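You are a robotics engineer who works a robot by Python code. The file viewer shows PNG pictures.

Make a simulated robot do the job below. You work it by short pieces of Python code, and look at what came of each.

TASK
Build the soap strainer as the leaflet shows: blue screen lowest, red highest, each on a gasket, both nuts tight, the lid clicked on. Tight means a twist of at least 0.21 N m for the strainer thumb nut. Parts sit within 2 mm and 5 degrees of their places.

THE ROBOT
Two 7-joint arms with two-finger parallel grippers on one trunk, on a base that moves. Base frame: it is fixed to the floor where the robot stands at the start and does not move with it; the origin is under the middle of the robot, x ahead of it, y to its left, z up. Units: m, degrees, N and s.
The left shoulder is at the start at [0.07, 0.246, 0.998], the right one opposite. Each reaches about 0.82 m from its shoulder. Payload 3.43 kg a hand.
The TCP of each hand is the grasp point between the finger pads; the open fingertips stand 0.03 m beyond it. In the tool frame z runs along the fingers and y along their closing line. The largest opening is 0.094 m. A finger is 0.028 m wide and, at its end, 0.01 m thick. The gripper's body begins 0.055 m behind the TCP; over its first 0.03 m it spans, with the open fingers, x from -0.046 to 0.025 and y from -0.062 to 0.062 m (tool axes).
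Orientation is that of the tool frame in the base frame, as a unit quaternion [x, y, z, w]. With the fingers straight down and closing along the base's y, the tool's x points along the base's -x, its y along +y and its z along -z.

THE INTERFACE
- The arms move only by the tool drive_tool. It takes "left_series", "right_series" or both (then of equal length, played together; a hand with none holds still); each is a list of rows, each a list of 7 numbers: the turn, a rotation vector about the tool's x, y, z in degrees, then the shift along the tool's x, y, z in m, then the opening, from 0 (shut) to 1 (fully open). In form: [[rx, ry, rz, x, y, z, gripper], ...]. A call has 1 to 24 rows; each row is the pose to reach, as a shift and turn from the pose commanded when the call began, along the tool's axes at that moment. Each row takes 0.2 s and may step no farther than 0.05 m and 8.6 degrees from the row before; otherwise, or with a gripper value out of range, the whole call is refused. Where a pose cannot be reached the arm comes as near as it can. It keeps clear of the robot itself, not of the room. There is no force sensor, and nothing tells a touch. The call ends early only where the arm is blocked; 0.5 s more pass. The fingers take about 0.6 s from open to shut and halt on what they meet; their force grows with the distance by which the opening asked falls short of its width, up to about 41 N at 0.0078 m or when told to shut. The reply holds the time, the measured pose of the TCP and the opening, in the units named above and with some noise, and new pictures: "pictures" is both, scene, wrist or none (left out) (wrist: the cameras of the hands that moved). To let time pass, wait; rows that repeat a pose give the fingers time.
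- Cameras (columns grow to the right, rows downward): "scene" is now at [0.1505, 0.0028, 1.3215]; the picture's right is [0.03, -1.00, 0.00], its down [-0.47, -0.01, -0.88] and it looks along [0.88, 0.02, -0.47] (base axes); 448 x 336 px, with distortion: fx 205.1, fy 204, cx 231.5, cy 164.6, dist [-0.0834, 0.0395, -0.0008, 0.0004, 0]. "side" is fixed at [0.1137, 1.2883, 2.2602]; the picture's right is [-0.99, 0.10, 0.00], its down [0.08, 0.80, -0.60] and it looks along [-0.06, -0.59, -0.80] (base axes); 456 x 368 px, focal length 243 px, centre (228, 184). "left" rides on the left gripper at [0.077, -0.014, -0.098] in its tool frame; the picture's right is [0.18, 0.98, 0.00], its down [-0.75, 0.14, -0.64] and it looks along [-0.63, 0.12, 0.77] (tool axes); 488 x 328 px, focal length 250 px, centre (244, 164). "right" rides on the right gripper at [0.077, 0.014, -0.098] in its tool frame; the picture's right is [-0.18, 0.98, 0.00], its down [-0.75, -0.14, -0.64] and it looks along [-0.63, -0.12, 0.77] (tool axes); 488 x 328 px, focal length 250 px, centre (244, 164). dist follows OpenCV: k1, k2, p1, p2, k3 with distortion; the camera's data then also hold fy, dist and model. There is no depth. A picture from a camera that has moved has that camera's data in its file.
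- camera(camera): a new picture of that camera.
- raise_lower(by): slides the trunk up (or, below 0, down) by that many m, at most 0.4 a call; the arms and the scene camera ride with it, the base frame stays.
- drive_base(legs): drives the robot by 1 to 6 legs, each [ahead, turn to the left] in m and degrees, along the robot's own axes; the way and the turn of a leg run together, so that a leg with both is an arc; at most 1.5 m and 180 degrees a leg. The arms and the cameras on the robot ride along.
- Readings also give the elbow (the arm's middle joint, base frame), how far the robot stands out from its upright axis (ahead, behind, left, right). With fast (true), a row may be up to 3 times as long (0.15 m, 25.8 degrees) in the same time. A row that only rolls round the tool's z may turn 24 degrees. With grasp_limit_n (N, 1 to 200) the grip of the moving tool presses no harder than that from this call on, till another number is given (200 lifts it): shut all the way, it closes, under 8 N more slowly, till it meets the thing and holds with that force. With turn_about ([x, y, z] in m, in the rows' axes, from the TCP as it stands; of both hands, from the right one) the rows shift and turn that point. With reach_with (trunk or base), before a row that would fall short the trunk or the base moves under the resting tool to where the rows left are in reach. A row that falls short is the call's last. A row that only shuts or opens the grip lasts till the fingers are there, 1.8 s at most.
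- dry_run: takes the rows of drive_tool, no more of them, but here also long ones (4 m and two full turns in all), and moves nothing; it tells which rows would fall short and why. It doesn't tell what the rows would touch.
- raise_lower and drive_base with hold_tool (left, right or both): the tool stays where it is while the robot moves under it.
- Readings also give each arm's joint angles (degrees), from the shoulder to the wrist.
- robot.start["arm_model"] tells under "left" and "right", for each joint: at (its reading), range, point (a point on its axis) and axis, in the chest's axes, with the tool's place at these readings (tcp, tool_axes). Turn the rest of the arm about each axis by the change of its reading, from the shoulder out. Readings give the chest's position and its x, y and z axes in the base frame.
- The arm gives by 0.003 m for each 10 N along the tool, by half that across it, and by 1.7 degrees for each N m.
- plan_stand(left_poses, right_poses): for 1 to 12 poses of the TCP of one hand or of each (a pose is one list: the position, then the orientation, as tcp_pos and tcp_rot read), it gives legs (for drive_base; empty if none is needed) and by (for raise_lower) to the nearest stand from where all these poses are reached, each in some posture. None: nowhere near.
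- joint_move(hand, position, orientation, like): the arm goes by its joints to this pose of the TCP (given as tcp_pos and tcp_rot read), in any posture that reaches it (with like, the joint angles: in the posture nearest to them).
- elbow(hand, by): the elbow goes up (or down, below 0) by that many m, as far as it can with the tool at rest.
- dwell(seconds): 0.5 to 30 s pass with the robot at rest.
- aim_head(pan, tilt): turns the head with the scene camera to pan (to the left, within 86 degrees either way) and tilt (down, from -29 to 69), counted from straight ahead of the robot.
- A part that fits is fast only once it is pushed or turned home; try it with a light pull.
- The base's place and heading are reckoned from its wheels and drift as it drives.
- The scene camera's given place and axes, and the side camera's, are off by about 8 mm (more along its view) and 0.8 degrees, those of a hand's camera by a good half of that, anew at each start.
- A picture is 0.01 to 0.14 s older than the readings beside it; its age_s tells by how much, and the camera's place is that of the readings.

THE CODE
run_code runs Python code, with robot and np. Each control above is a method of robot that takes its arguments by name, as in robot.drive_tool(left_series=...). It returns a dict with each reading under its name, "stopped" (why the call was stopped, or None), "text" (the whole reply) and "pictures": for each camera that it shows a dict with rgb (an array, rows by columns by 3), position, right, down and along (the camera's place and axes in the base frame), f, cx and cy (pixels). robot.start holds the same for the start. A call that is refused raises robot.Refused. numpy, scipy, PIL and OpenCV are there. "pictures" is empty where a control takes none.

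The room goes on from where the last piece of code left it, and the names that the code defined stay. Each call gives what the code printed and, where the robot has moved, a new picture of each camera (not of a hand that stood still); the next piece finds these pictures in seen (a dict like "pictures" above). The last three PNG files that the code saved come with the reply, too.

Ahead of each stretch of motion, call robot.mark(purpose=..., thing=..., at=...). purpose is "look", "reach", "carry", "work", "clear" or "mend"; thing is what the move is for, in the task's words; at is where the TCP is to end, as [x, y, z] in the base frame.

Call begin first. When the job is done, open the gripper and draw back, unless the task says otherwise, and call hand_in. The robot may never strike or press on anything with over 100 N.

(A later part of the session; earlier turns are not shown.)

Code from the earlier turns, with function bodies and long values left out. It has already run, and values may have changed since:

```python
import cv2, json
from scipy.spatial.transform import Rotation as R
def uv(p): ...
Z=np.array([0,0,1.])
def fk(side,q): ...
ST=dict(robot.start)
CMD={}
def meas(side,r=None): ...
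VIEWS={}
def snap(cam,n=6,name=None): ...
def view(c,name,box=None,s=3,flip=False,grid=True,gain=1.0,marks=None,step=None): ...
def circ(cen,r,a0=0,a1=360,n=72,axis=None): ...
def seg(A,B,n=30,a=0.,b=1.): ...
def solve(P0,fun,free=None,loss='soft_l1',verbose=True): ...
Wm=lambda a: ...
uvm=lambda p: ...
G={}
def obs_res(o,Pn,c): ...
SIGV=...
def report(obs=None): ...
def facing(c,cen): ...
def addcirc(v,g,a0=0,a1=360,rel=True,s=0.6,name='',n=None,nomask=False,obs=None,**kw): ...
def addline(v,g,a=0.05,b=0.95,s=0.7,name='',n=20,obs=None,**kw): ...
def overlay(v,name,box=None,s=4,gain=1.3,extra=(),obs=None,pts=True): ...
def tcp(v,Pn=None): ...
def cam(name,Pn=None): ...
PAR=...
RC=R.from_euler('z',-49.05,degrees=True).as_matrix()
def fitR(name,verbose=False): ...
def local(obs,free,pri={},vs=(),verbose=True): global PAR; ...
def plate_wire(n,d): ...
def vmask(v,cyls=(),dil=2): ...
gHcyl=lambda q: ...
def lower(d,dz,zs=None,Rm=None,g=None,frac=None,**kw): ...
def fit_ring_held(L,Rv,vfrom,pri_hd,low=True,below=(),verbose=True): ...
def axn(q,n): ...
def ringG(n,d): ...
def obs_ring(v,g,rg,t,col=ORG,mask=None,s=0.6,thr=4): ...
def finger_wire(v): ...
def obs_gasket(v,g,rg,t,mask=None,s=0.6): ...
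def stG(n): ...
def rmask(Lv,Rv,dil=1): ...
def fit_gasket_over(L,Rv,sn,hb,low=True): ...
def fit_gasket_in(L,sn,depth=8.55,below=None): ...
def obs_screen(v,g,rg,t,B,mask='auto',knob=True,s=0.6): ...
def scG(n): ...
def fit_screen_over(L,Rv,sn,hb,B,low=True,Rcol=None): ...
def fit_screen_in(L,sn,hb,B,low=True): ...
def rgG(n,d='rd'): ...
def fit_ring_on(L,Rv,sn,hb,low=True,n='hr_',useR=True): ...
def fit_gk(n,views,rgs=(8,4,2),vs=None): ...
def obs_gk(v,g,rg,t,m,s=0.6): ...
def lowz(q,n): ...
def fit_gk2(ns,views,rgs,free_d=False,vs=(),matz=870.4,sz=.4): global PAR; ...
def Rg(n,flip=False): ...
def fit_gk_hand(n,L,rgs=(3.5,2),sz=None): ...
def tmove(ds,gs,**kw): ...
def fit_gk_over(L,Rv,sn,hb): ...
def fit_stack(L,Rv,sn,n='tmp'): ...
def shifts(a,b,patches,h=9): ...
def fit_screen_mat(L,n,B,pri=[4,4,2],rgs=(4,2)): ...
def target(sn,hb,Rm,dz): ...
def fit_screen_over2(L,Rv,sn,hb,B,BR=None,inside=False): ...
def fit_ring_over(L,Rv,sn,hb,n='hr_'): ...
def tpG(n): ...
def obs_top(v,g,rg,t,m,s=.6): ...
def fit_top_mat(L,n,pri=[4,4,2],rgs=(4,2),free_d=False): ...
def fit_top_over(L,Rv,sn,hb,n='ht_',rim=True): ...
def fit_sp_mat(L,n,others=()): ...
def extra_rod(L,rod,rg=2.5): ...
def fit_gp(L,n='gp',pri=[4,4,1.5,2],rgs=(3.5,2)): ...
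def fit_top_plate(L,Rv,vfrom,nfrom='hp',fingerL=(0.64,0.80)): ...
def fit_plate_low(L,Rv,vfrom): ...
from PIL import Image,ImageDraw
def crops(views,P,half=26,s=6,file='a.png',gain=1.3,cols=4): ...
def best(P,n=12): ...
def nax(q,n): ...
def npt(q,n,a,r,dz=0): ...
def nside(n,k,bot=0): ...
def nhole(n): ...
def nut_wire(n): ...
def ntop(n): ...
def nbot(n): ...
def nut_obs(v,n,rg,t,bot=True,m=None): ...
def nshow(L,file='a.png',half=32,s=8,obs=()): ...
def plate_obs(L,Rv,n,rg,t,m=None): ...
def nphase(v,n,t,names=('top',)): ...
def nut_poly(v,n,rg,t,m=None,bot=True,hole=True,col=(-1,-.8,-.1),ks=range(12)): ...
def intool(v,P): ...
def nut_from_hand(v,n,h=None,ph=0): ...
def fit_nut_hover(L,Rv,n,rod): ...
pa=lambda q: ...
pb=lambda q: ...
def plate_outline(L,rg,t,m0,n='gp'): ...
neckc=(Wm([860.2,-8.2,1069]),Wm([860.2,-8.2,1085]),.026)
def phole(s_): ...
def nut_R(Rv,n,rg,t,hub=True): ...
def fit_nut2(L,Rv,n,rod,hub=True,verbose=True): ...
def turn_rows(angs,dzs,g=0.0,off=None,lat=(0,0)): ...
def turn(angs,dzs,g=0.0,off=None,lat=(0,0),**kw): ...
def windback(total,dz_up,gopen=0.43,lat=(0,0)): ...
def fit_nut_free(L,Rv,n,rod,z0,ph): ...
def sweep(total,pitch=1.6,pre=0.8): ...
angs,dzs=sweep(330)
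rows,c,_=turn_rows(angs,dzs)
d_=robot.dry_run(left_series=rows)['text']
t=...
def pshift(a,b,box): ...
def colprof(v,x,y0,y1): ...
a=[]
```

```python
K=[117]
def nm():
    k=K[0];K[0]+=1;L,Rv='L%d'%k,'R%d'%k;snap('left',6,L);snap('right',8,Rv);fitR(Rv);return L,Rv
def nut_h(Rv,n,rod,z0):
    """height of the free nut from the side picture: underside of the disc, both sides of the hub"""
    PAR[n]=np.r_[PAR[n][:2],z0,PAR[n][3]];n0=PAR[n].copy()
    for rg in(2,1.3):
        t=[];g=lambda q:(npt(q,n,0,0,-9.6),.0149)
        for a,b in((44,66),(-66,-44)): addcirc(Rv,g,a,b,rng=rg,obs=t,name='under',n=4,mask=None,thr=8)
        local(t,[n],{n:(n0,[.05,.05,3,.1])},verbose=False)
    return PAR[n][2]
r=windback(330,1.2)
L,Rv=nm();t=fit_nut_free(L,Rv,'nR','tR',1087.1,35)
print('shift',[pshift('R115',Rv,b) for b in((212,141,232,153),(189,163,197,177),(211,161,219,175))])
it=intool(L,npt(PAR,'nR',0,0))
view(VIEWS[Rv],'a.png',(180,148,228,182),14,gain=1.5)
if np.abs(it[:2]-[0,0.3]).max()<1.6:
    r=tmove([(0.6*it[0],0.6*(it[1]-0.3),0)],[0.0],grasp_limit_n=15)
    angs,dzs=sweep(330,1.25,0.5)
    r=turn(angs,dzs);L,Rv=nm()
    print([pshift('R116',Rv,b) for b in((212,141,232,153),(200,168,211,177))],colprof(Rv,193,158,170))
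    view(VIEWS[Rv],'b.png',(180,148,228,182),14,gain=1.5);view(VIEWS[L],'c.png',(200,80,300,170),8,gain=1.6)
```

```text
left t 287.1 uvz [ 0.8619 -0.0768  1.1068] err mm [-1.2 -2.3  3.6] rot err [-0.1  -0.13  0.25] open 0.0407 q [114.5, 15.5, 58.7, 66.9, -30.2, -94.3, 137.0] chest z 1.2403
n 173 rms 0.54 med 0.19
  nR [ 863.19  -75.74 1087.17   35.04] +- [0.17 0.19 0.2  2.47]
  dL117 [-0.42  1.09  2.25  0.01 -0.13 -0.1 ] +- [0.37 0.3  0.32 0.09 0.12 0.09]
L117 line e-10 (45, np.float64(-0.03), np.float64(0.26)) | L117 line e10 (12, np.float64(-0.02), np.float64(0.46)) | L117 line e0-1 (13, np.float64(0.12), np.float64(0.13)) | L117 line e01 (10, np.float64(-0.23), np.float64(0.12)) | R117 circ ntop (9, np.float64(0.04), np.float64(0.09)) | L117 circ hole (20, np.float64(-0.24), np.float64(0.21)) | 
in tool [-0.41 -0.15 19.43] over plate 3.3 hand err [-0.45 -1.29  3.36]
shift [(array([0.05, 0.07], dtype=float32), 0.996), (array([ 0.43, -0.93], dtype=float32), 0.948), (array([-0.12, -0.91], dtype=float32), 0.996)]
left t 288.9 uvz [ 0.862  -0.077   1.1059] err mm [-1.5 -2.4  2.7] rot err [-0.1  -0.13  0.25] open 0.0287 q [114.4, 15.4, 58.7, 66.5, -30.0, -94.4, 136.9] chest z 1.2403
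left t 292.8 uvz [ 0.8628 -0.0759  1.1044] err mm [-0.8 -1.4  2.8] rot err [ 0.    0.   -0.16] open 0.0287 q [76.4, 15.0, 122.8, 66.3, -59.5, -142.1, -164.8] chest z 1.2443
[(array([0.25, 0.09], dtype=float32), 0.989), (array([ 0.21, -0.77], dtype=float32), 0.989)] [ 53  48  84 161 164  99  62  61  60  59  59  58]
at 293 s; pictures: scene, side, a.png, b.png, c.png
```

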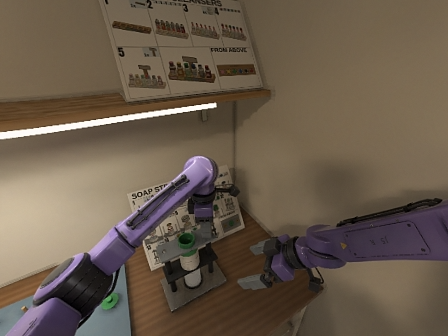

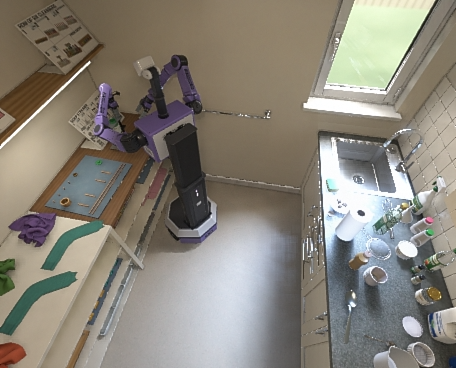

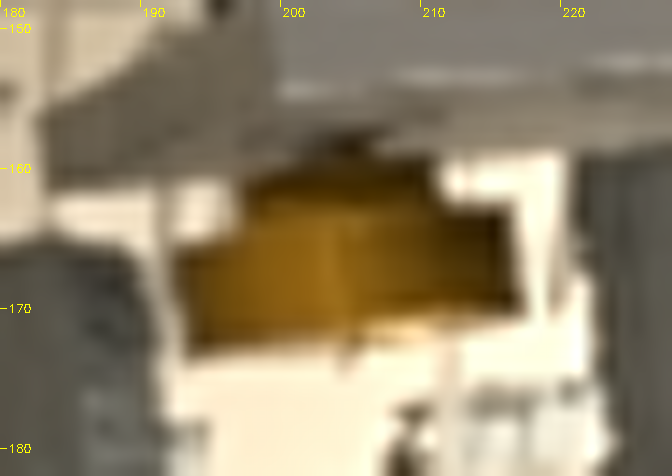

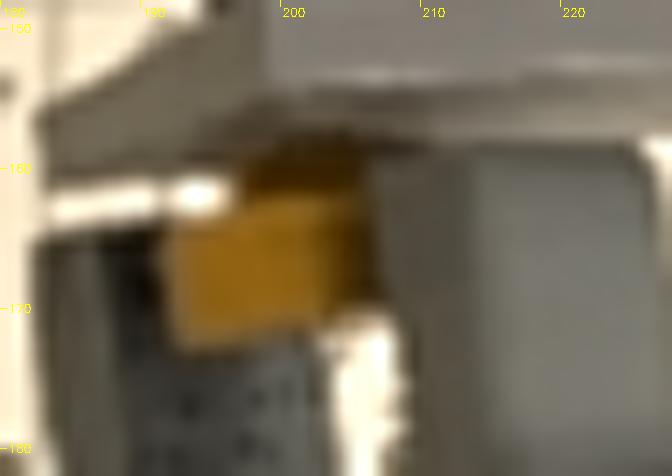

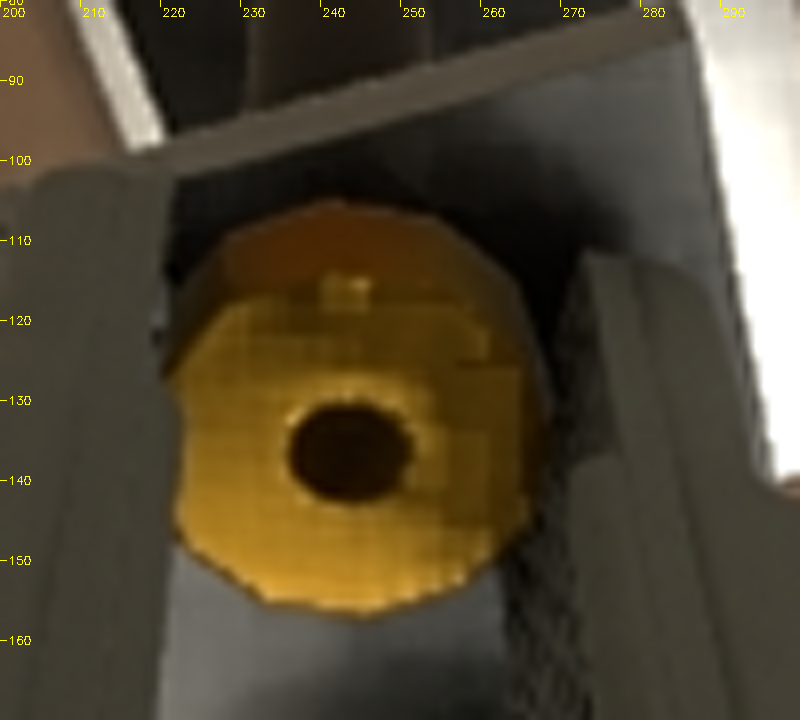

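```python
def cycle_back(n,rod,z0,up,ref,boxes,total=330,ph=35):
    r=windback(total,up)
    L,Rv=nm();t=fit_nut_free(L,Rv,n,rod,z0,ph)
    if ref: print('shift',[pshift(ref,Rv,b) for b in boxes])
    return L,Rv,intool(L,npt(PAR,n,0,0))
BXR=((212,141,232,153),(211,161,219,175))
L,Rv,it=cycle_back('nR','tR',1086.0,0.6,'R117',BXR)
view(VIEWS[Rv],'a.png',(180,148,228,182),14,gain=1.5)
if np.abs(it[:2]-[0,0.3]).max()<1.6:
    r=tmove([(0.5*it[0],0.5*(it[1]-0.3),0)],[0.0],grasp_limit_n=15)
    angs,dzs=sweep(330,1.25,0.5)
    r=turn(angs,dzs);L,Rv=nm()
    print([pshift('R118',Rv,b) for b in((212,141,232,153),(200,168,211,177))],colprof(Rv,193,158,170))
    view(VIEWS[Rv],'b.png',(180,148,228,182),14,gain=1.5);view(VIEWS[L],'c.png',(200,80,300,170),8,gain=1.6)
```

```text
left t 297.8 uvz [ 0.8628 -0.0759  1.1045] err mm [-0.7 -1.3  2.3] rot err [ 0.04 -0.23  0.13] open 0.0409 q [113.8, 15.5, 59.2, 66.6, -30.7, -94.6, 137.0] chest z 1.2425
n 178 rms 0.47 med 0.21
  nR [ 863.19  -75.86 1086.11   35.52] +- [0.17 0.19 0.18 2.49]
  dL119 [ 0.3   0.77  1.09  0.01 -0.12 -0.01] +- [0.33 0.29 0.3  0.08 0.1  0.07]
L119 line e-10 (46, np.float64(-0.02), np.float64(0.3)) | L119 line e10 (16, np.float64(-0.01), np.float64(0.44)) | L119 line e0-1 (13, np.float64(0.16), np.float64(0.14)) | L119 line e01 (10, np.float64(-0.26), np.float64(0.1)) | R119 circ ntop (9, np.float64(0.14), np.float64(0.15)) | L119 circ hole (20, np.float64(-0.28), np.float64(0.2)) | 
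in tool [-0.18 -0.08 19.38] over plate 2.24 hand err [-0.57 -1.32  3.3 ]
shift [(array([0.12, 0.12], dtype=float32), 0.991), (array([-0.08, -0.73], dtype=float32), 0.995)]
left t 299.3 uvz [ 0.8627 -0.0745  1.107 ] err mm [-1.   0.1  4.8] rot err [ 0.04 -0.23  0.13] open 0.0289 q [113.9, 15.4, 59.2, 66.3, -30.5, -94.8, 136.9] chest z 1.2425
left t 303.2 uvz [ 0.8632 -0.0752  1.1047] err mm [-0.5 -0.6  4.2] rot err [-0.15  0.06  0.2 ] open 0.0289 q [77.0, 15.4, 121.7, 66.6, -59.1, -141.2, -164.8] chest z 1.2441
[(array([0.39, 0.26], dtype=float32), 0.962), (array([ 0.56, -0.13], dtype=float32), 0.982)] [ 53  48  64 127 157  95  56  58  58  57  55  52]
at 303 s; pictures: scene, side, a.png, b.png, c.png
```

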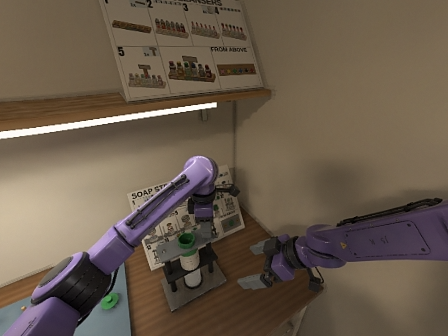

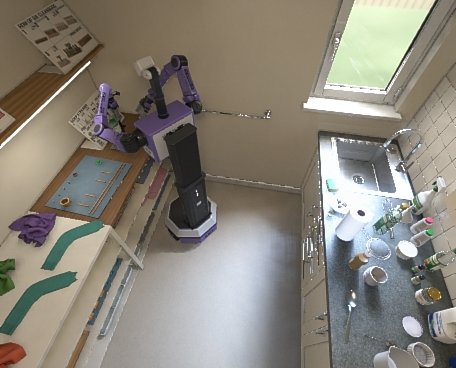

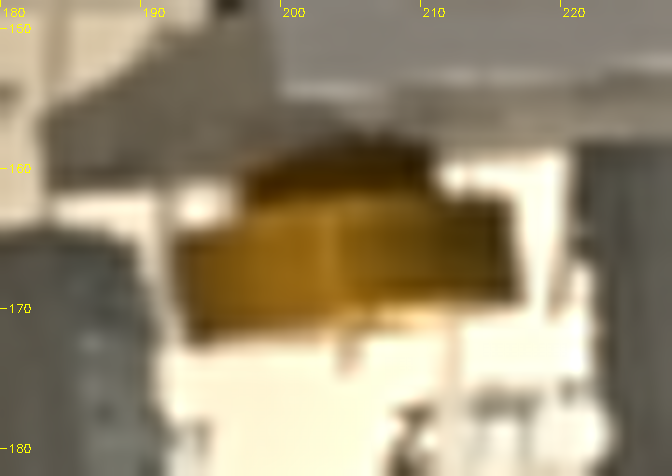

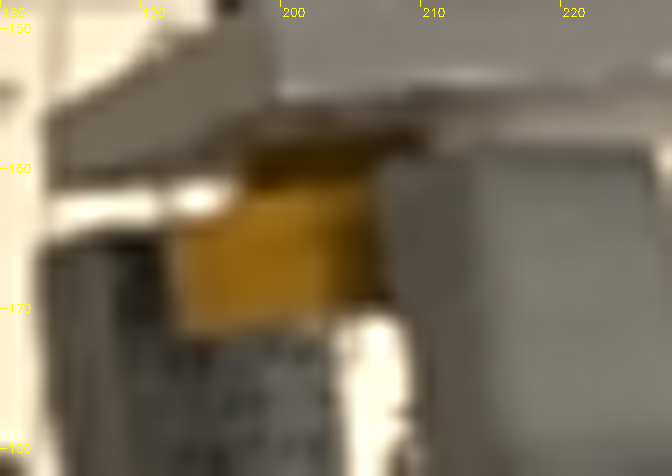

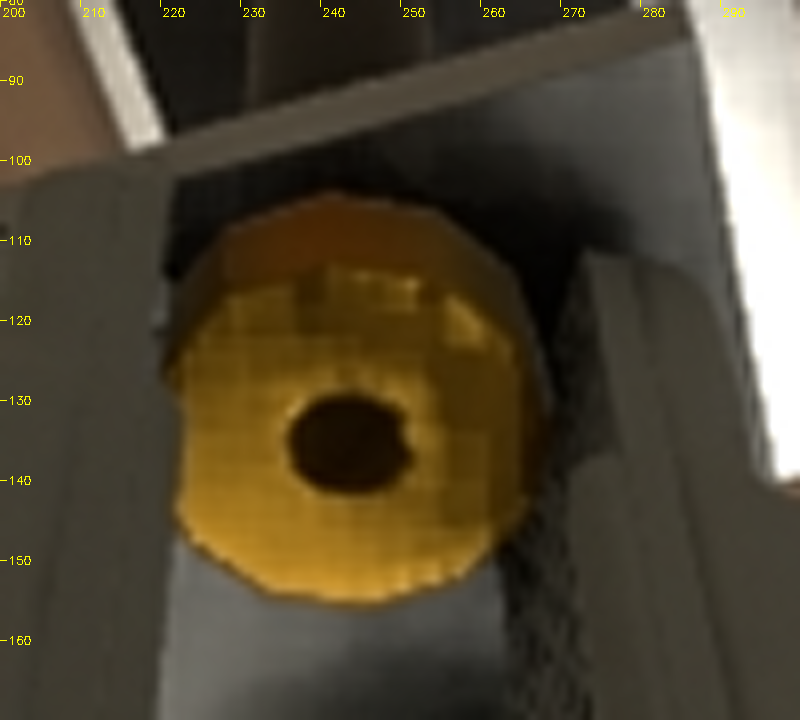

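```python
L,Rv,it=cycle_back('nR','tR',1085.0,0.5,'R119',BXR)
view(VIEWS[Rv],'a.png',(180,148,228,182),20,gain=1.7)
overlay(Rv,'b.png',(180,148,228,182),20,1.7,obs=[],extra=[circ(npt(PAR,'nR',0,0,-14.8),.0087),circ(Wm([863.2,-75.8,1069.1]),.0087)])
overlay(L,'c.png',(200,80,300,170),9,1.8,obs=[],extra=nut_wire('nR'))
```

```text
left t 307.5 uvz [ 0.8635 -0.0767  1.1056] err mm [-0.2 -2.   4.6] rot err [-0.08 -0.24  0.13] open 0.0405 q [114.0, 15.5, 59.0, 66.5, -30.5, -94.4, 136.8] chest z 1.2416
n 170 rms 0.73 med 0.21
  nR [ 863.65  -75.41 1084.16   35.79] +- [0.16 0.17 0.12 2.54]
  dL121 [ 0.36  0.39  2.2   0.   -0.09 -0.01] +- [0.31 0.28 0.29 0.08 0.1  0.07]
L121 line e-10 (45, np.float64(-0.01), np.float64(0.31)) | L121 line e10 (15, np.float64(-0.17), np.float64(0.09)) | L121 line e0-1 (13, np.float64(0.14), np.float64(0.11)) | L121 line e01 (9, np.float64(-0.25), np.float64(0.11)) | R121 circ ntop (6, np.float64(1.12), np.float64(0.86)) | L121 circ hole (20, np.float64(-0.3), np.float64(0.2)) | 
in tool [-0.47  0.6  20.62] over plate 0.3 hand err [-0.15 -1.44  3.74]
shift [(array([-0.01, -0.07], dtype=float32), 0.997), (array([-0.18, -1.29], dtype=float32), 0.988)]
at 307 s; pictures: scene, left, side, a.png, b.png, c.png
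```

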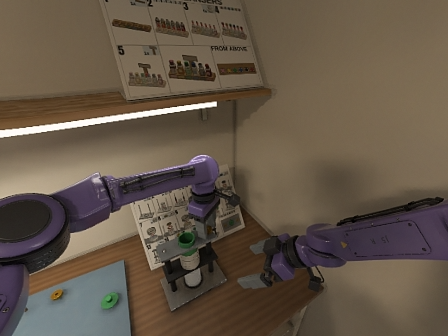

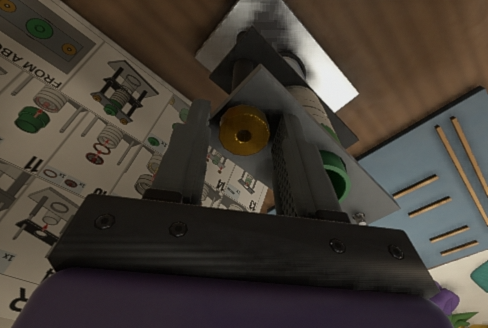

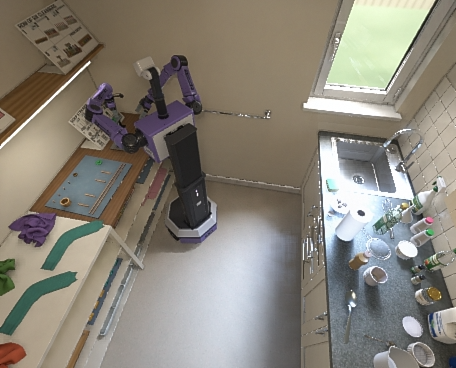

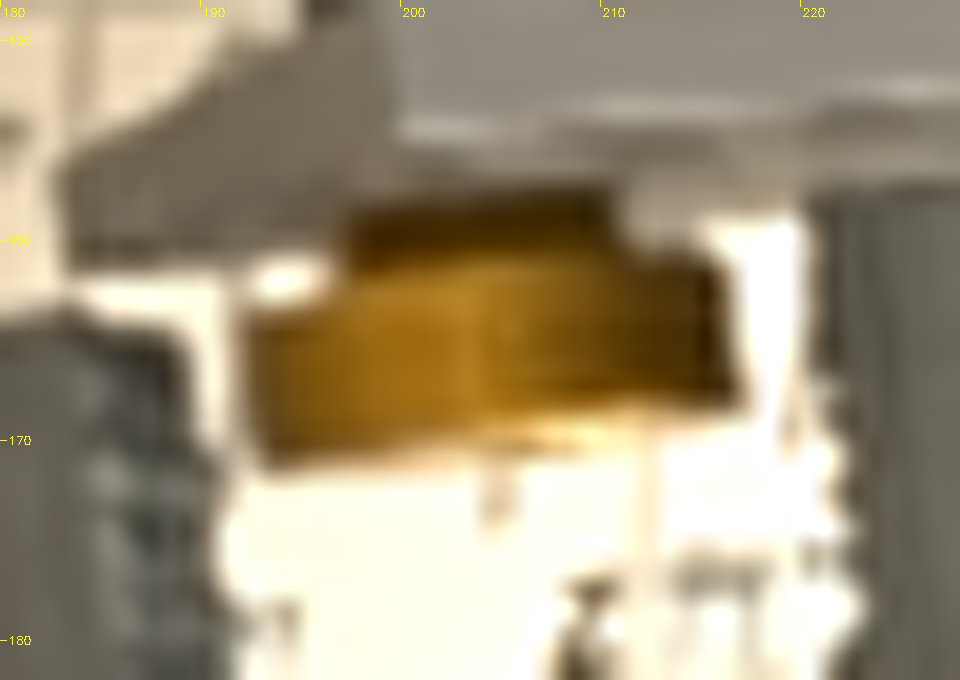

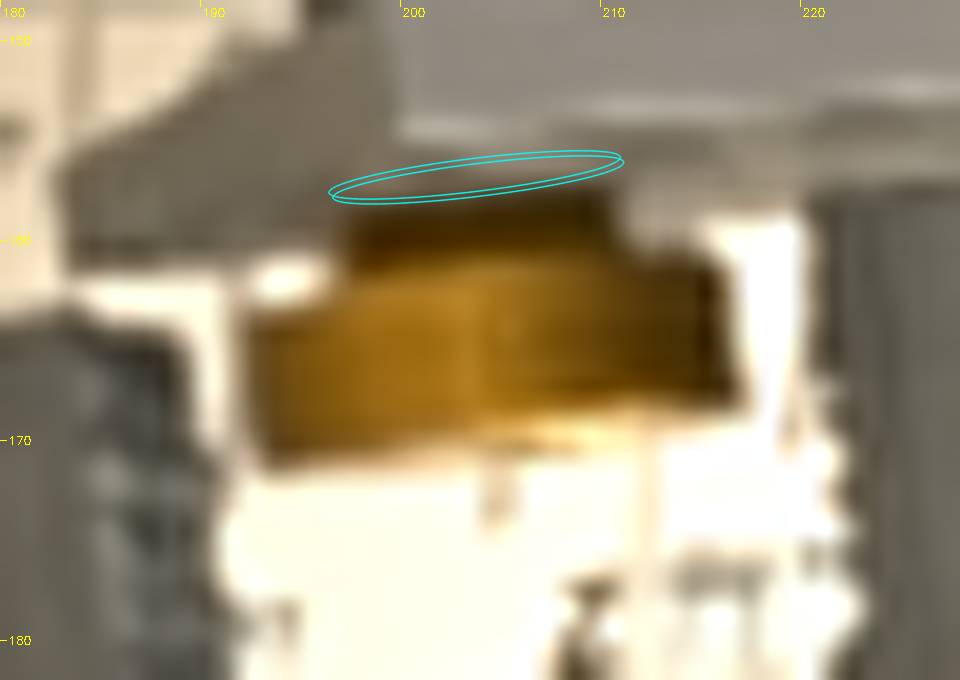

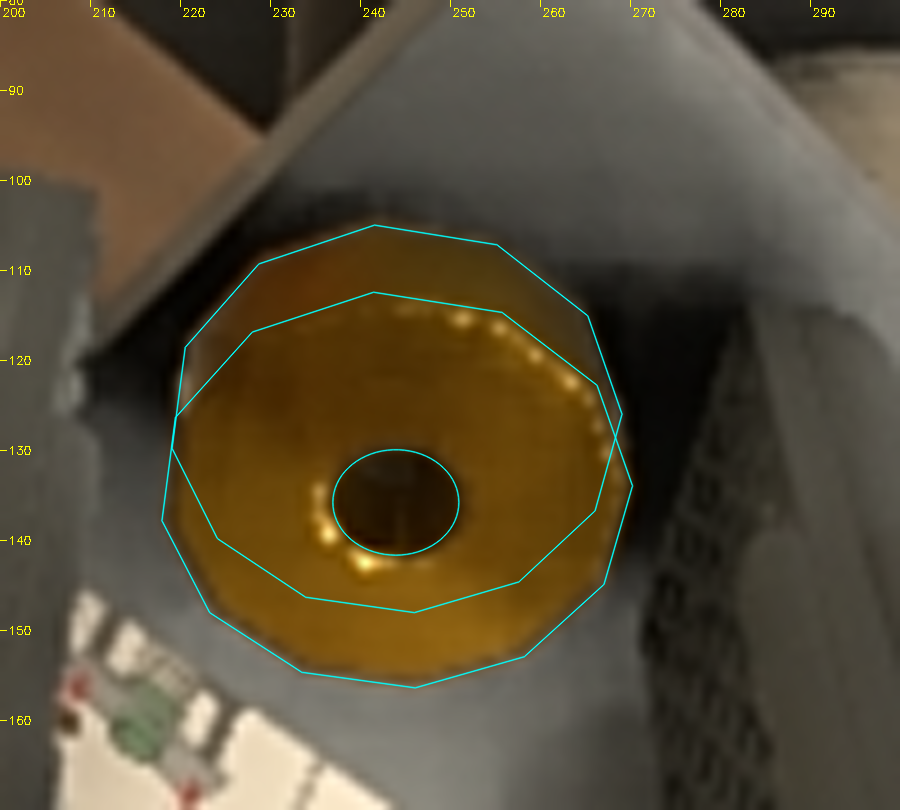

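```python
def twist(L=None):
    """lag of the hand behind its aim about the vertical (deg, + = held back in a clockwise turn)"""
    p,Rm=meas('left');a=np.degrees(R.from_matrix(Rm@CMD['left'][1].T).as_rotvec())[2]
    Rf=RC@fk('left',ST['left_joint angles'])[1];b=np.degrees(R.from_matrix(Rf@CMD['left'][1].T).as_rotvec())[2]
    out=[round(a,2),round(b,2)]
    if L: out.append(round(np.degrees(R.from_matrix(tcp(L)[1]@CMD['left'][1].T).as_rotvec())[2],2))
    return out
def hand_phase(L,n='hq'):
    """the nut's flats against the pads, from the hand camera"""
    nut_from_hand(L,n);best_=None;b0=PAR[n].copy()
    for ph in(-10,0,10):
        PAR[n]=b0.copy();PAR[n][3]+=ph;n0=PAR[n].copy()
        for rg in(2,1.3):
            t=[];cc=cam(L);f0=facing(cc,npt(PAR,n,0,0));m=lambda px:(px[:,0]>224)&(px[:,0]<263)
            for k in range(12):
                co=np.cos(np.radians(30*k+PAR[n][3]-f0))
                if co<-0.3: addline(L,nside(n,k),0.1,0.9,rng=rg,mask=m,obs=t,name='s',n=8,thr=3,s=.3)
                elif co>0.3: addline(L,lambda q,k=k:(npt(q,n,30*k-15,q['nd'][0],-9.3),npt(q,n,30*k+15,q['nd'][0],-9.3)),0.1,0.9,rng=rg,mask=m,obs=t,name='s',n=8,thr=3,s=.3)
            local(t,[n],{n:(n0,[1,1,1,15,.1,.1])},verbose=False)
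        res=np.concatenate([obs_res(o,PAR,cam(L)) for o in t]);sc=np.mean(np.minimum(res**2,4))
        if best_ is None or sc<best_[0]: best_=(sc,PAR[n].copy(),len(res))
    PAR[n]=best_[1];return round((best_[1][3]-b0[3]+15)%30-15,1),round(best_[0],2),best_[2]
for L in('L112','L113','L114','L116','L118','L120'): print(L,hand_phase(L))
hn=np.array([0,0.3,20.0])
r=tmove([(0,0,0.4)],[0.0],grasp_limit_n=15);print(twist())
angs,dzs=sweep(110,1.25,0.3)
r=turn(angs,dzs);L,Rv=nm();print(twist(L),hand_phase(L))
view(VIEWS[Rv],'b.png',(180,148,228,182),14,gain=1.5);overlay(L,'c.png',(200,80,300,170),8,1.8,obs=[],extra=nut_wire('hq'))
```

```text
L112 (np.float64(-0.1), np.float64(0.41), 54)
L113 (np.float64(0.6), np.float64(0.96), 55)
L114 (np.float64(0.2), np.float64(0.33), 56)
L116 (np.float64(0.5), np.float64(0.32), 56)
L118 (np.float64(0.1), np.float64(0.37), 56)
L120 (np.float64(0.8), np.float64(0.23), 56)
left t 309.4 uvz [ 0.8622 -0.0771  1.1022] err mm [-1.4 -2.4  1.6] rot err [ 0.02 -0.11  0.25] open 0.0286 q [113.9, 15.3, 58.8, 66.3, -30.4, -94.3, 136.7] chest z 1.242
[np.float64(0.25), np.float64(0.15)]
left t 311.3 uvz [ 0.8629 -0.0782  1.1035] err mm [-0.3 -3.7  3.5] rot err [-0.32  0.01  0.03] open 0.0286 q [101.8, 19.9, 80.0, 66.6, -43.1, -107.7, 36.8] chest z 1.2405
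[np.float64(0.03), np.float64(0.03), np.float64(-0.05)] (np.float64(0.4), np.float64(0.24), 56)
at 311 s; pictures: scene, left, side, b.png, c.png
```

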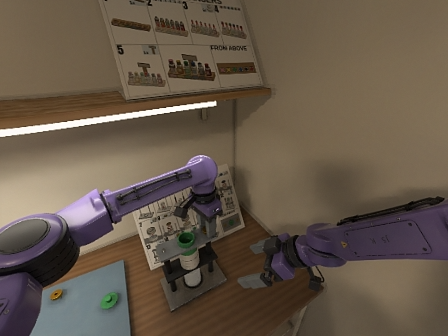

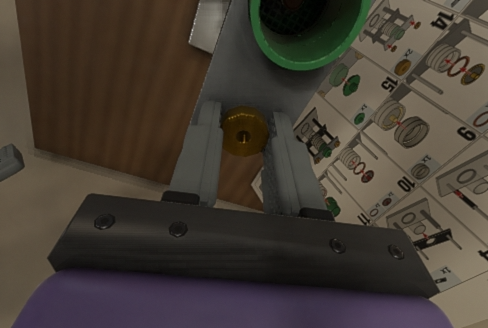

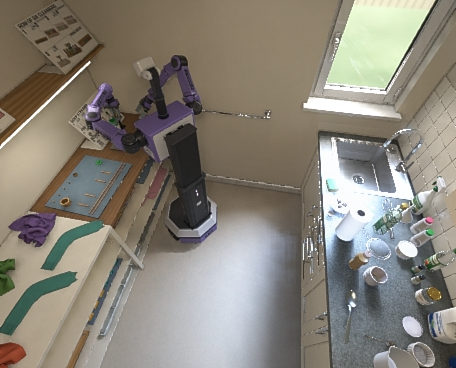

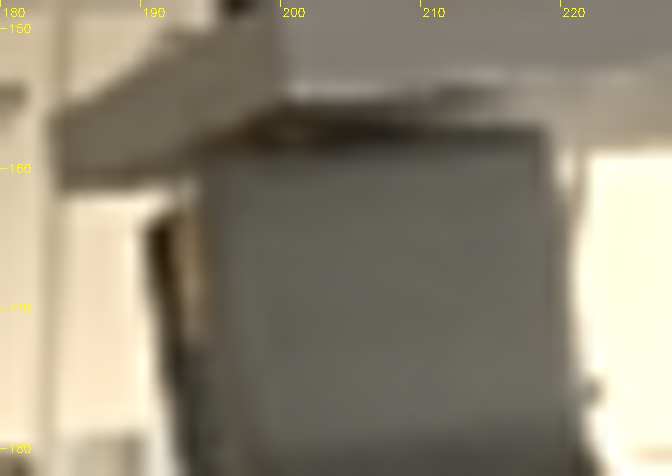

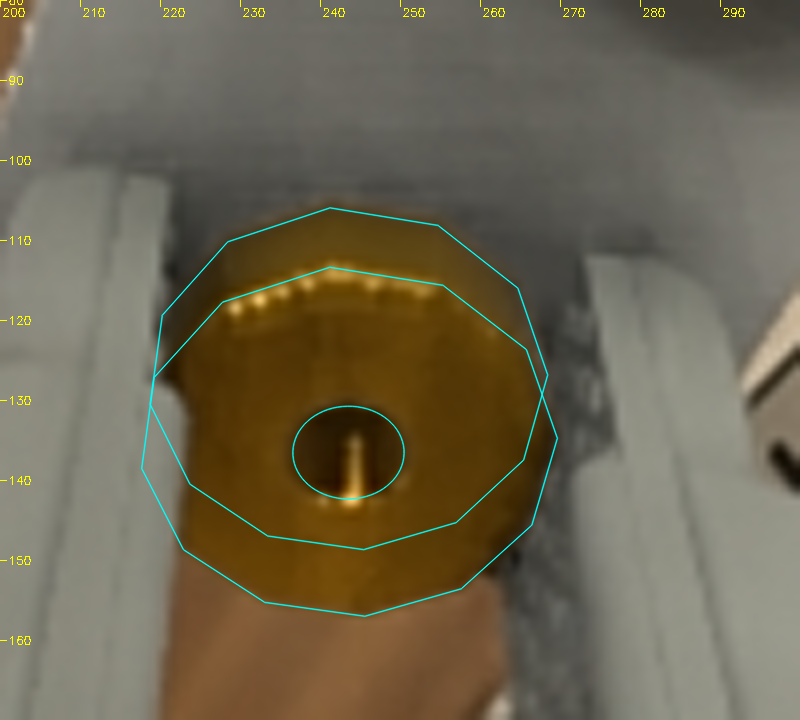

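```python
def step(a,pitch=1.25,pre=0.0,**kw):
    if a>30: angs,dzs=sweep(a,pitch,pre)
    else: angs=[a*.35,a*.75,a];dzs=[pitch*x/360 for x in angs]
    r=turn(angs,dzs,**kw);L,Rv=nm();print('twist',twist(L),'phase',hand_phase(L),'open',ST['left_opening'])
    view(VIEWS[Rv],'b.png',(170,135,320,185),6,gain=1.4);overlay(L,'c.png',(200,80,300,170),6,1.8,obs=[],extra=nut_wire('hq'));return L,Rv
L,Rv=step(110)
```

```text
left t 313.1 uvz [ 0.863  -0.0779  1.1033] err mm [-0.5 -3.8  3.7] rot err [-0.22  0.04 -0.07] open 0.0295 q [89.0, 19.9, 101.1, 66.5, -52.5, -123.1, -64.4] chest z 1.2408
twist [np.float64(-0.07), np.float64(0.07), np.float64(-0.03)] phase (np.float64(13.2), np.float64(1.8), 19) open 0.0295
at 313 s; pictures: scene, left, side, b.png, c.png
```

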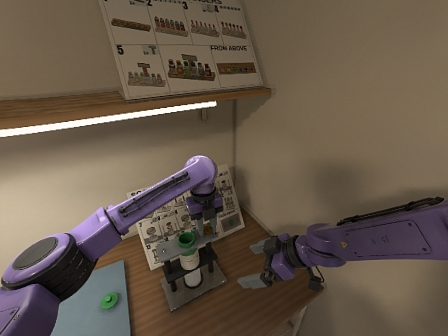

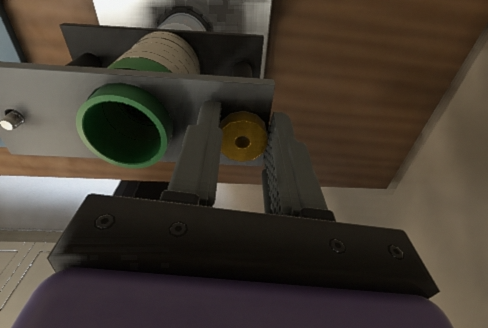

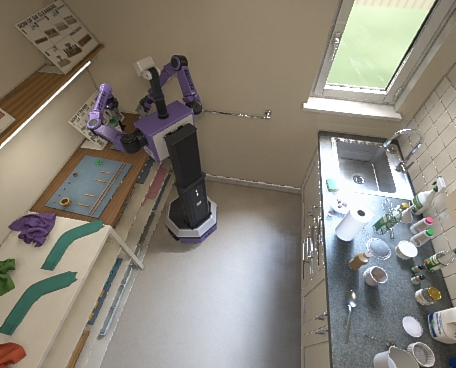

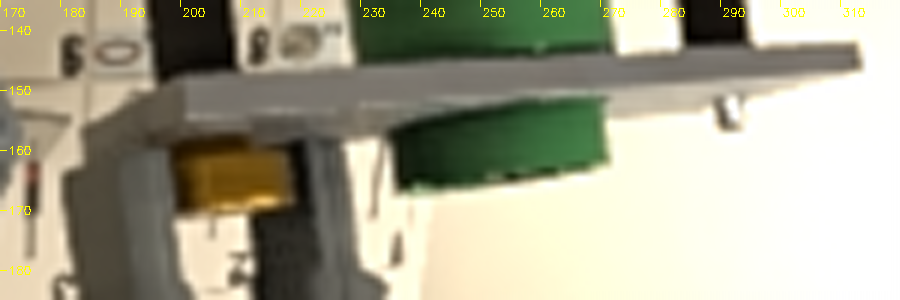

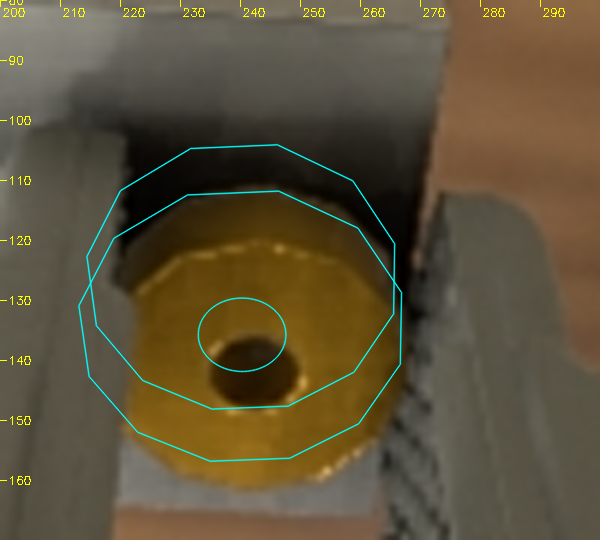

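```python
print(L,Rv)
snap('scene',10,'S123')
for nm_,bx in(('plate corner R',(178,140,204,156)),('plate L end',(298,136,320,152)),('left tip',(284,148,298,162)),('neck',(232,150,276,172)),('leaflet',(215,60,240,110)),('leaflet2',(150,95,185,135))):
    try: print(nm_,pshift('R121',Rv,bx),pshift('R121','R122',bx))
    except Exception as e: print(nm_,'fail')
a=[]
for v in('R121',Rv):
    view(VIEWS[v],'t.png',(120,0,340,190),4,gain=1.3);a.append(np.array(Image.open('t.png').convert('RGB')))
Image.fromarray(np.hstack(a)).save('a.png')
a=[]
for v in('S106','S123'):
    view(VIEWS[v],'t.png',(150,215,240,320),7,gain=1.5);a.append(np.array(Image.open('t.png').convert('RGB')))
Image.fromarray(np.hstack(a)).save('b.png')
overlay(L,'c.png',(0,0,400,200),3,1.4,obs=[],extra=plate_wire('gp','pd')+[seg(G['pFL'](PAR),G['pFR'](PAR))])
```

```text
L123 R123
plate corner R (array([0.8 , 0.27], dtype=float32), 0.979) (array([0.69, 0.15], dtype=float32), 0.982)
plate L end (array([0.53, 0.21], dtype=float32), 0.995) (array([0.45, 0.21], dtype=float32), 0.996)
left tip (array([0.57, 0.3 ], dtype=float32), 0.986) (array([0.5 , 0.24], dtype=float32), 0.98)
neck (array([0.77, 0.24], dtype=float32), 0.994) (array([0.58, 0.18], dtype=float32), 0.995)
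leaflet (array([0.53, 0.17], dtype=float32), 0.984) (array([0.5 , 0.26], dtype=float32), 0.985)
leaflet2 (array([0.53, 0.32], dtype=float32), 0.958) (array([0.49, 0.15], dtype=float32), 0.968)
at 313 s; pictures: t.png, b.png, c.png
```

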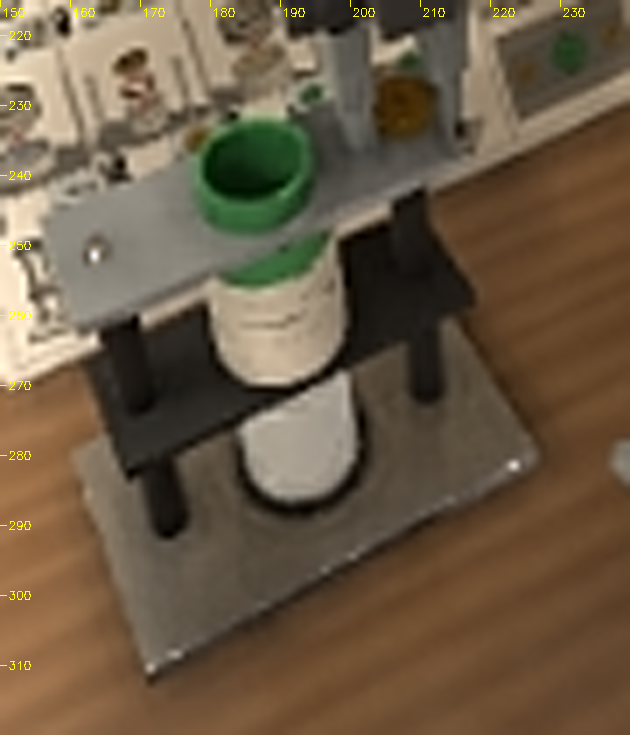

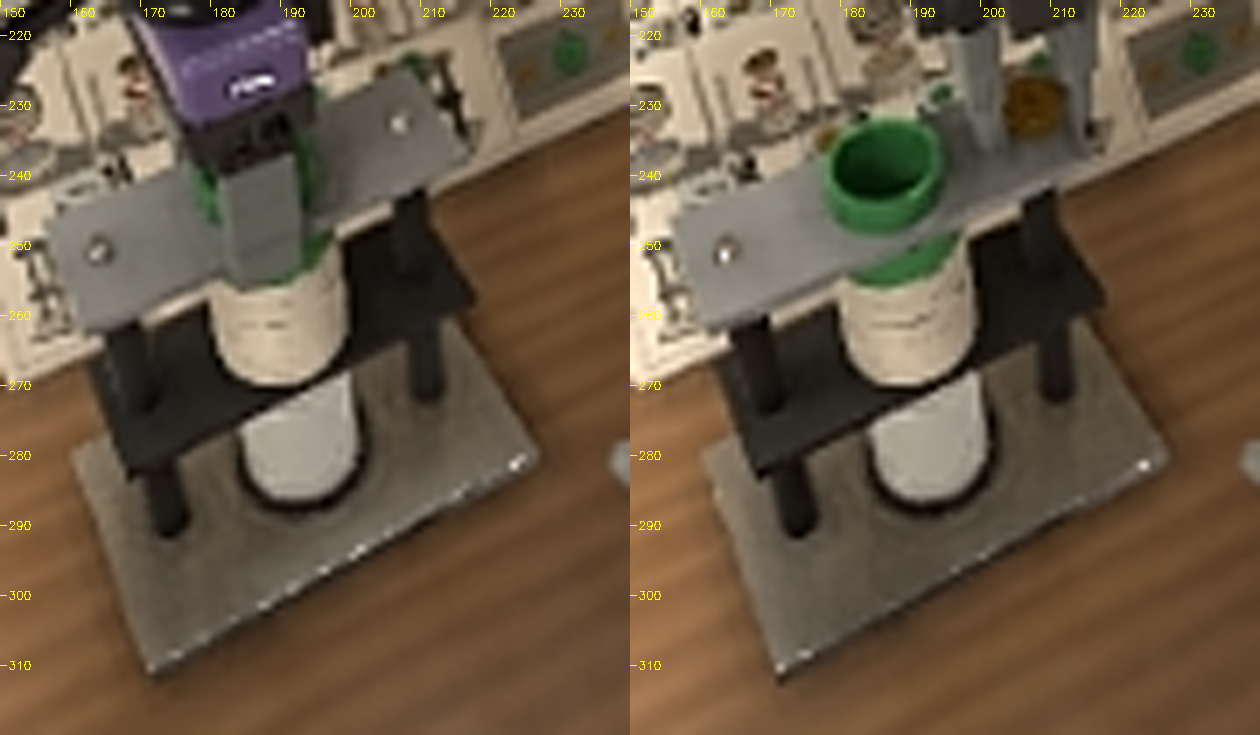

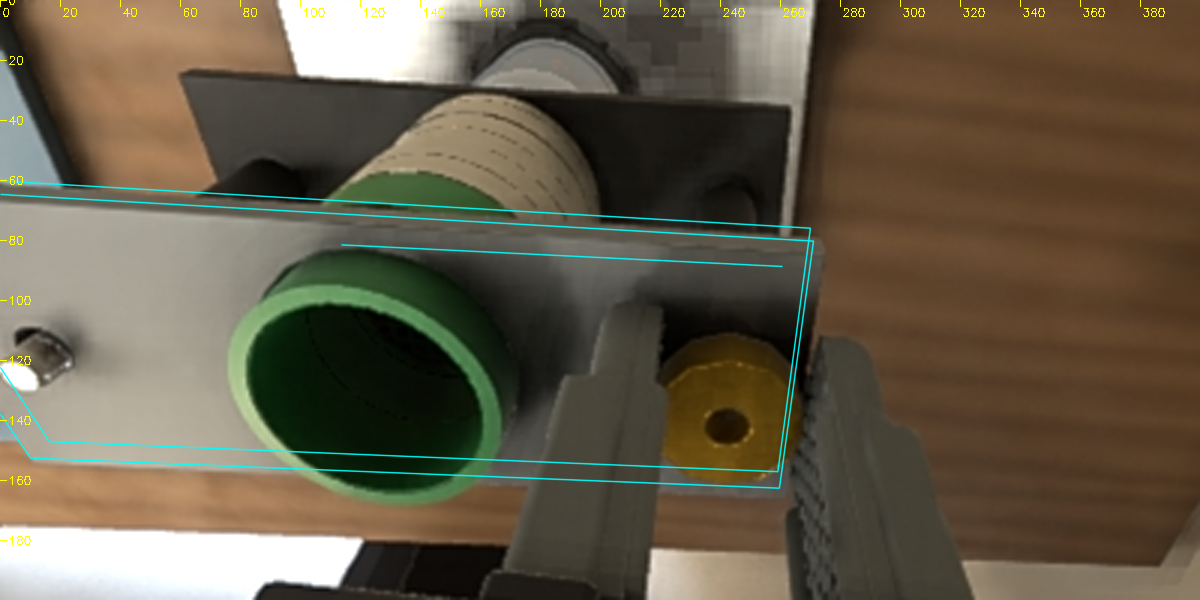

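```python
def fit_cam_plate(L,n,rod,rgs=(5,3,1.6),sig=3.):
    PAR.setdefault('d'+L,np.zeros(6))
    for rg in rgs:
        t=[];plate_outline(L,rg,t,vmask(L,cyls=[(Wm(PAR[rod])-Z*.009,Wm(PAR[rod])+Z*.007,.018),neckc]))
        def fun(q):
            c=cam(L,q);return [obs_res(o,q,c) for o in t]+[q['d'+L]/SIGV['left']/sig]
        PAR.update(solve(PAR,fun,free=['d'+L],verbose=False))
    return t
def world_phase(L,n,rod,z0,xy=None):
    best_=None;xy=PAR[n][:2].copy() if xy is None else xy;m=vmask(L,dil=1)
    for ph in(0,10,20):
        PAR[n]=np.r_[xy,z0,ph];n0=PAR[n].copy()
        for rg in(3,2,1.3):
            t=[];cc=cam(L);f0=facing(cc,npt(PAR,n,0,0))
            for k in range(12):
                co=np.cos(np.radians(30*k+PAR[n][3]-f0))
                if co<-0.2: addline(L,nside(n,k),0.1,0.9,rng=rg,mask=m,obs=t,name='s',n=8,thr=3,s=.3)
                elif co>0.3: addline(L,lambda q,k=k:(npt(q,n,30*k-15,q['nd'][0],-9.3),npt(q,n,30*k+15,q['nd'][0],-9.3)),0.1,0.9,rng=rg,mask=m,obs=t,name='s',n=8,thr=3,s=.3)
            addcirc(L,nhole(n),0,360,rng=min(rg,2),mask=None,obs=t,name='hole',col=(1,.8,0),n=20,thr=3,s=1.0)
            local(t,[n],{n:(n0,[1,1,.3,15])},verbose=False)
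        res=np.concatenate([obs_res(o,PAR,cam(L)) for o in t]);sc=np.mean(np.minimum(res**2,4))
        if best_ is None or sc<best_[0]: best_=(sc,PAR[n].copy(),len(res),t)
    PAR[n]=best_[1];PAR[n][3]%=30;p,Rt=tcp(L);yaw=np.degrees(np.arctan2(*uv(-Rt[:,0])[1::-1]))
    print(L,'nut',PAR[n].round(2),'score',round(best_[0],2),best_[2],'hand yaw',round(yaw,2),'flats vs pads',round((PAR[n][3]-yaw+15)%30-15,1),'in tool',intool(L,npt(PAR,n,0,0)).round(2),'hand err',uvm(p-VIEWS[L]['cmd'][0]).round(2));return best_[3]
for L_ in('L122','L123'):
    t0=fit_cam_plate(L_,'nR','tR');print(PAR['d'+L_].round(2));t=world_phase(L_,'nR','tR',1084.4,np.array([863.2,-75.8]))
overlay('L123','a.png',(190,65,300,175),9,1.8,obs=t0+t,extra=nut_wire('nR'))
overlay('R123','b.png',(180,148,232,182),18,1.5,obs=[],extra=nut_wire('nR'))
```

```text
[ 0.32 -0.66  1.13  0.01 -0.03  0.04]
L122 nut [ 863.64  -78.39 1082.02   15.33] score 0.16 73 hand yaw -75.09 flats vs pads 0.4 in tool [-1.26  0.44 20.94] hand err [-0.33 -2.68  2.99]
[-1.83 -1.62  1.09  0.16  0.04 -0.4 ]
L123 nut [ 862.36  -76.27 1083.37   18.22] score 0.39 73 hand yaw 175.31 flats vs pads -7.1 in tool [-3.37  0.25 18.66] hand err [ 2.16 -2.15  2.46]
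at 313 s; pictures: a.png, b.png
```

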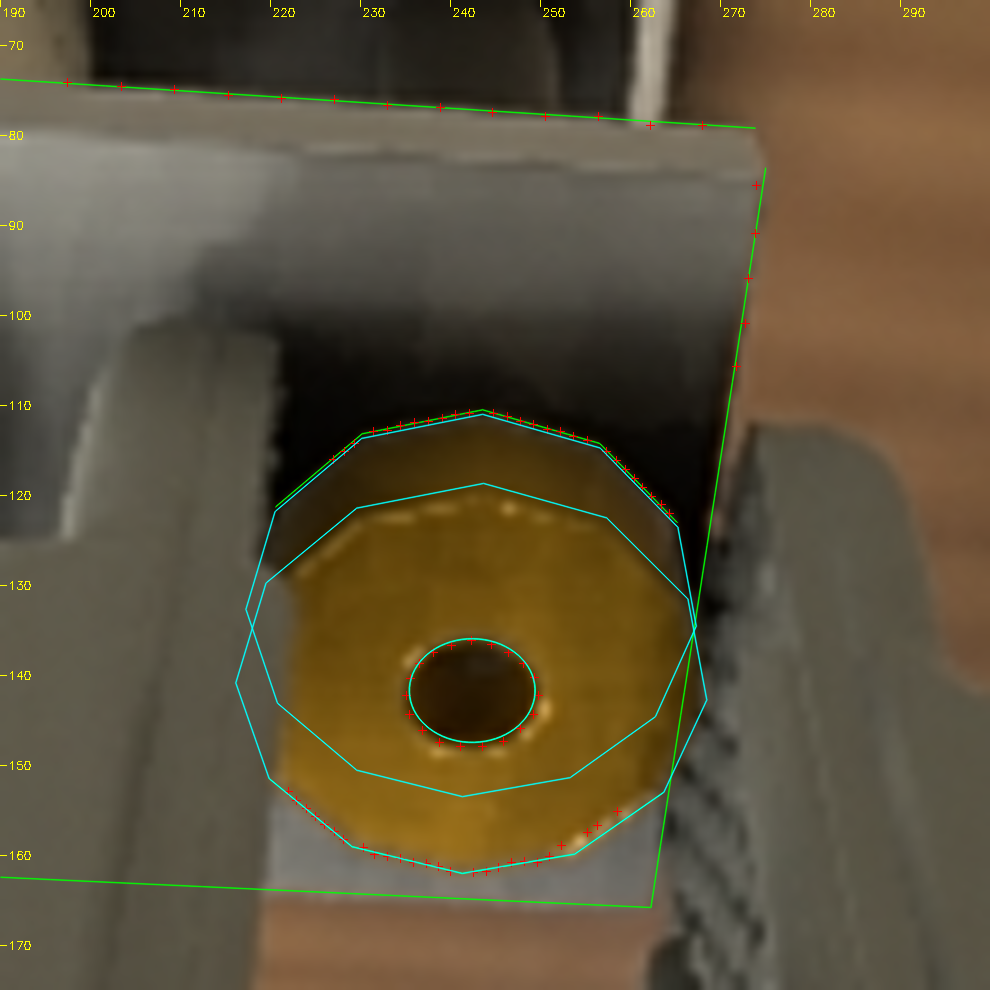

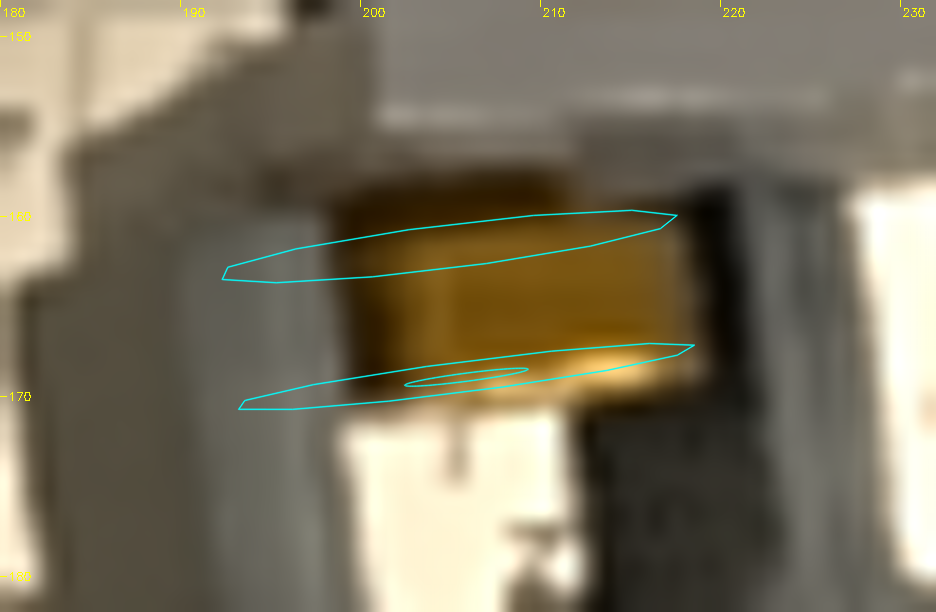

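```python
r=turn([0,2,7.1],[0,0,0],[0.38,0.40,0.40],lat=(0,0.3))
L,Rv=nm();t0=fit_cam_plate(L,'nR','tR');t=world_phase(L,'nR','tR',1084.4,np.array([863.2,-75.8]));print(twist(L))
overlay(L,'a.png',(190,65,300,175),8,1.8,obs=t0+t)
overlay(Rv,'b.png',(180,148,232,182),16,1.5,obs=[],extra=nut_wire('nR'))
```

```text
left t 315.1 uvz [ 0.8636 -0.0747  1.1027] err mm [ 0.  -0.8  3.1] rot err [-0.3   0.2  -0.03] open 0.0401 q [88.6, 19.9, 101.7, 66.5, -52.7, -123.5, -71.4] chest z 1.2406
L124 nut [ 862.18  -76.25 1082.92   17.53] score 0.29 88 hand yaw 168.11 flats vs pads -0.6 in tool [-3.33  2.48 18.45] hand err [ 2.37 -0.65  1.8 ]
[np.float64(-0.03), np.float64(0.01), np.float64(0.21)]
at 315 s; pictures: scene, left, side, a.png, b.png
```

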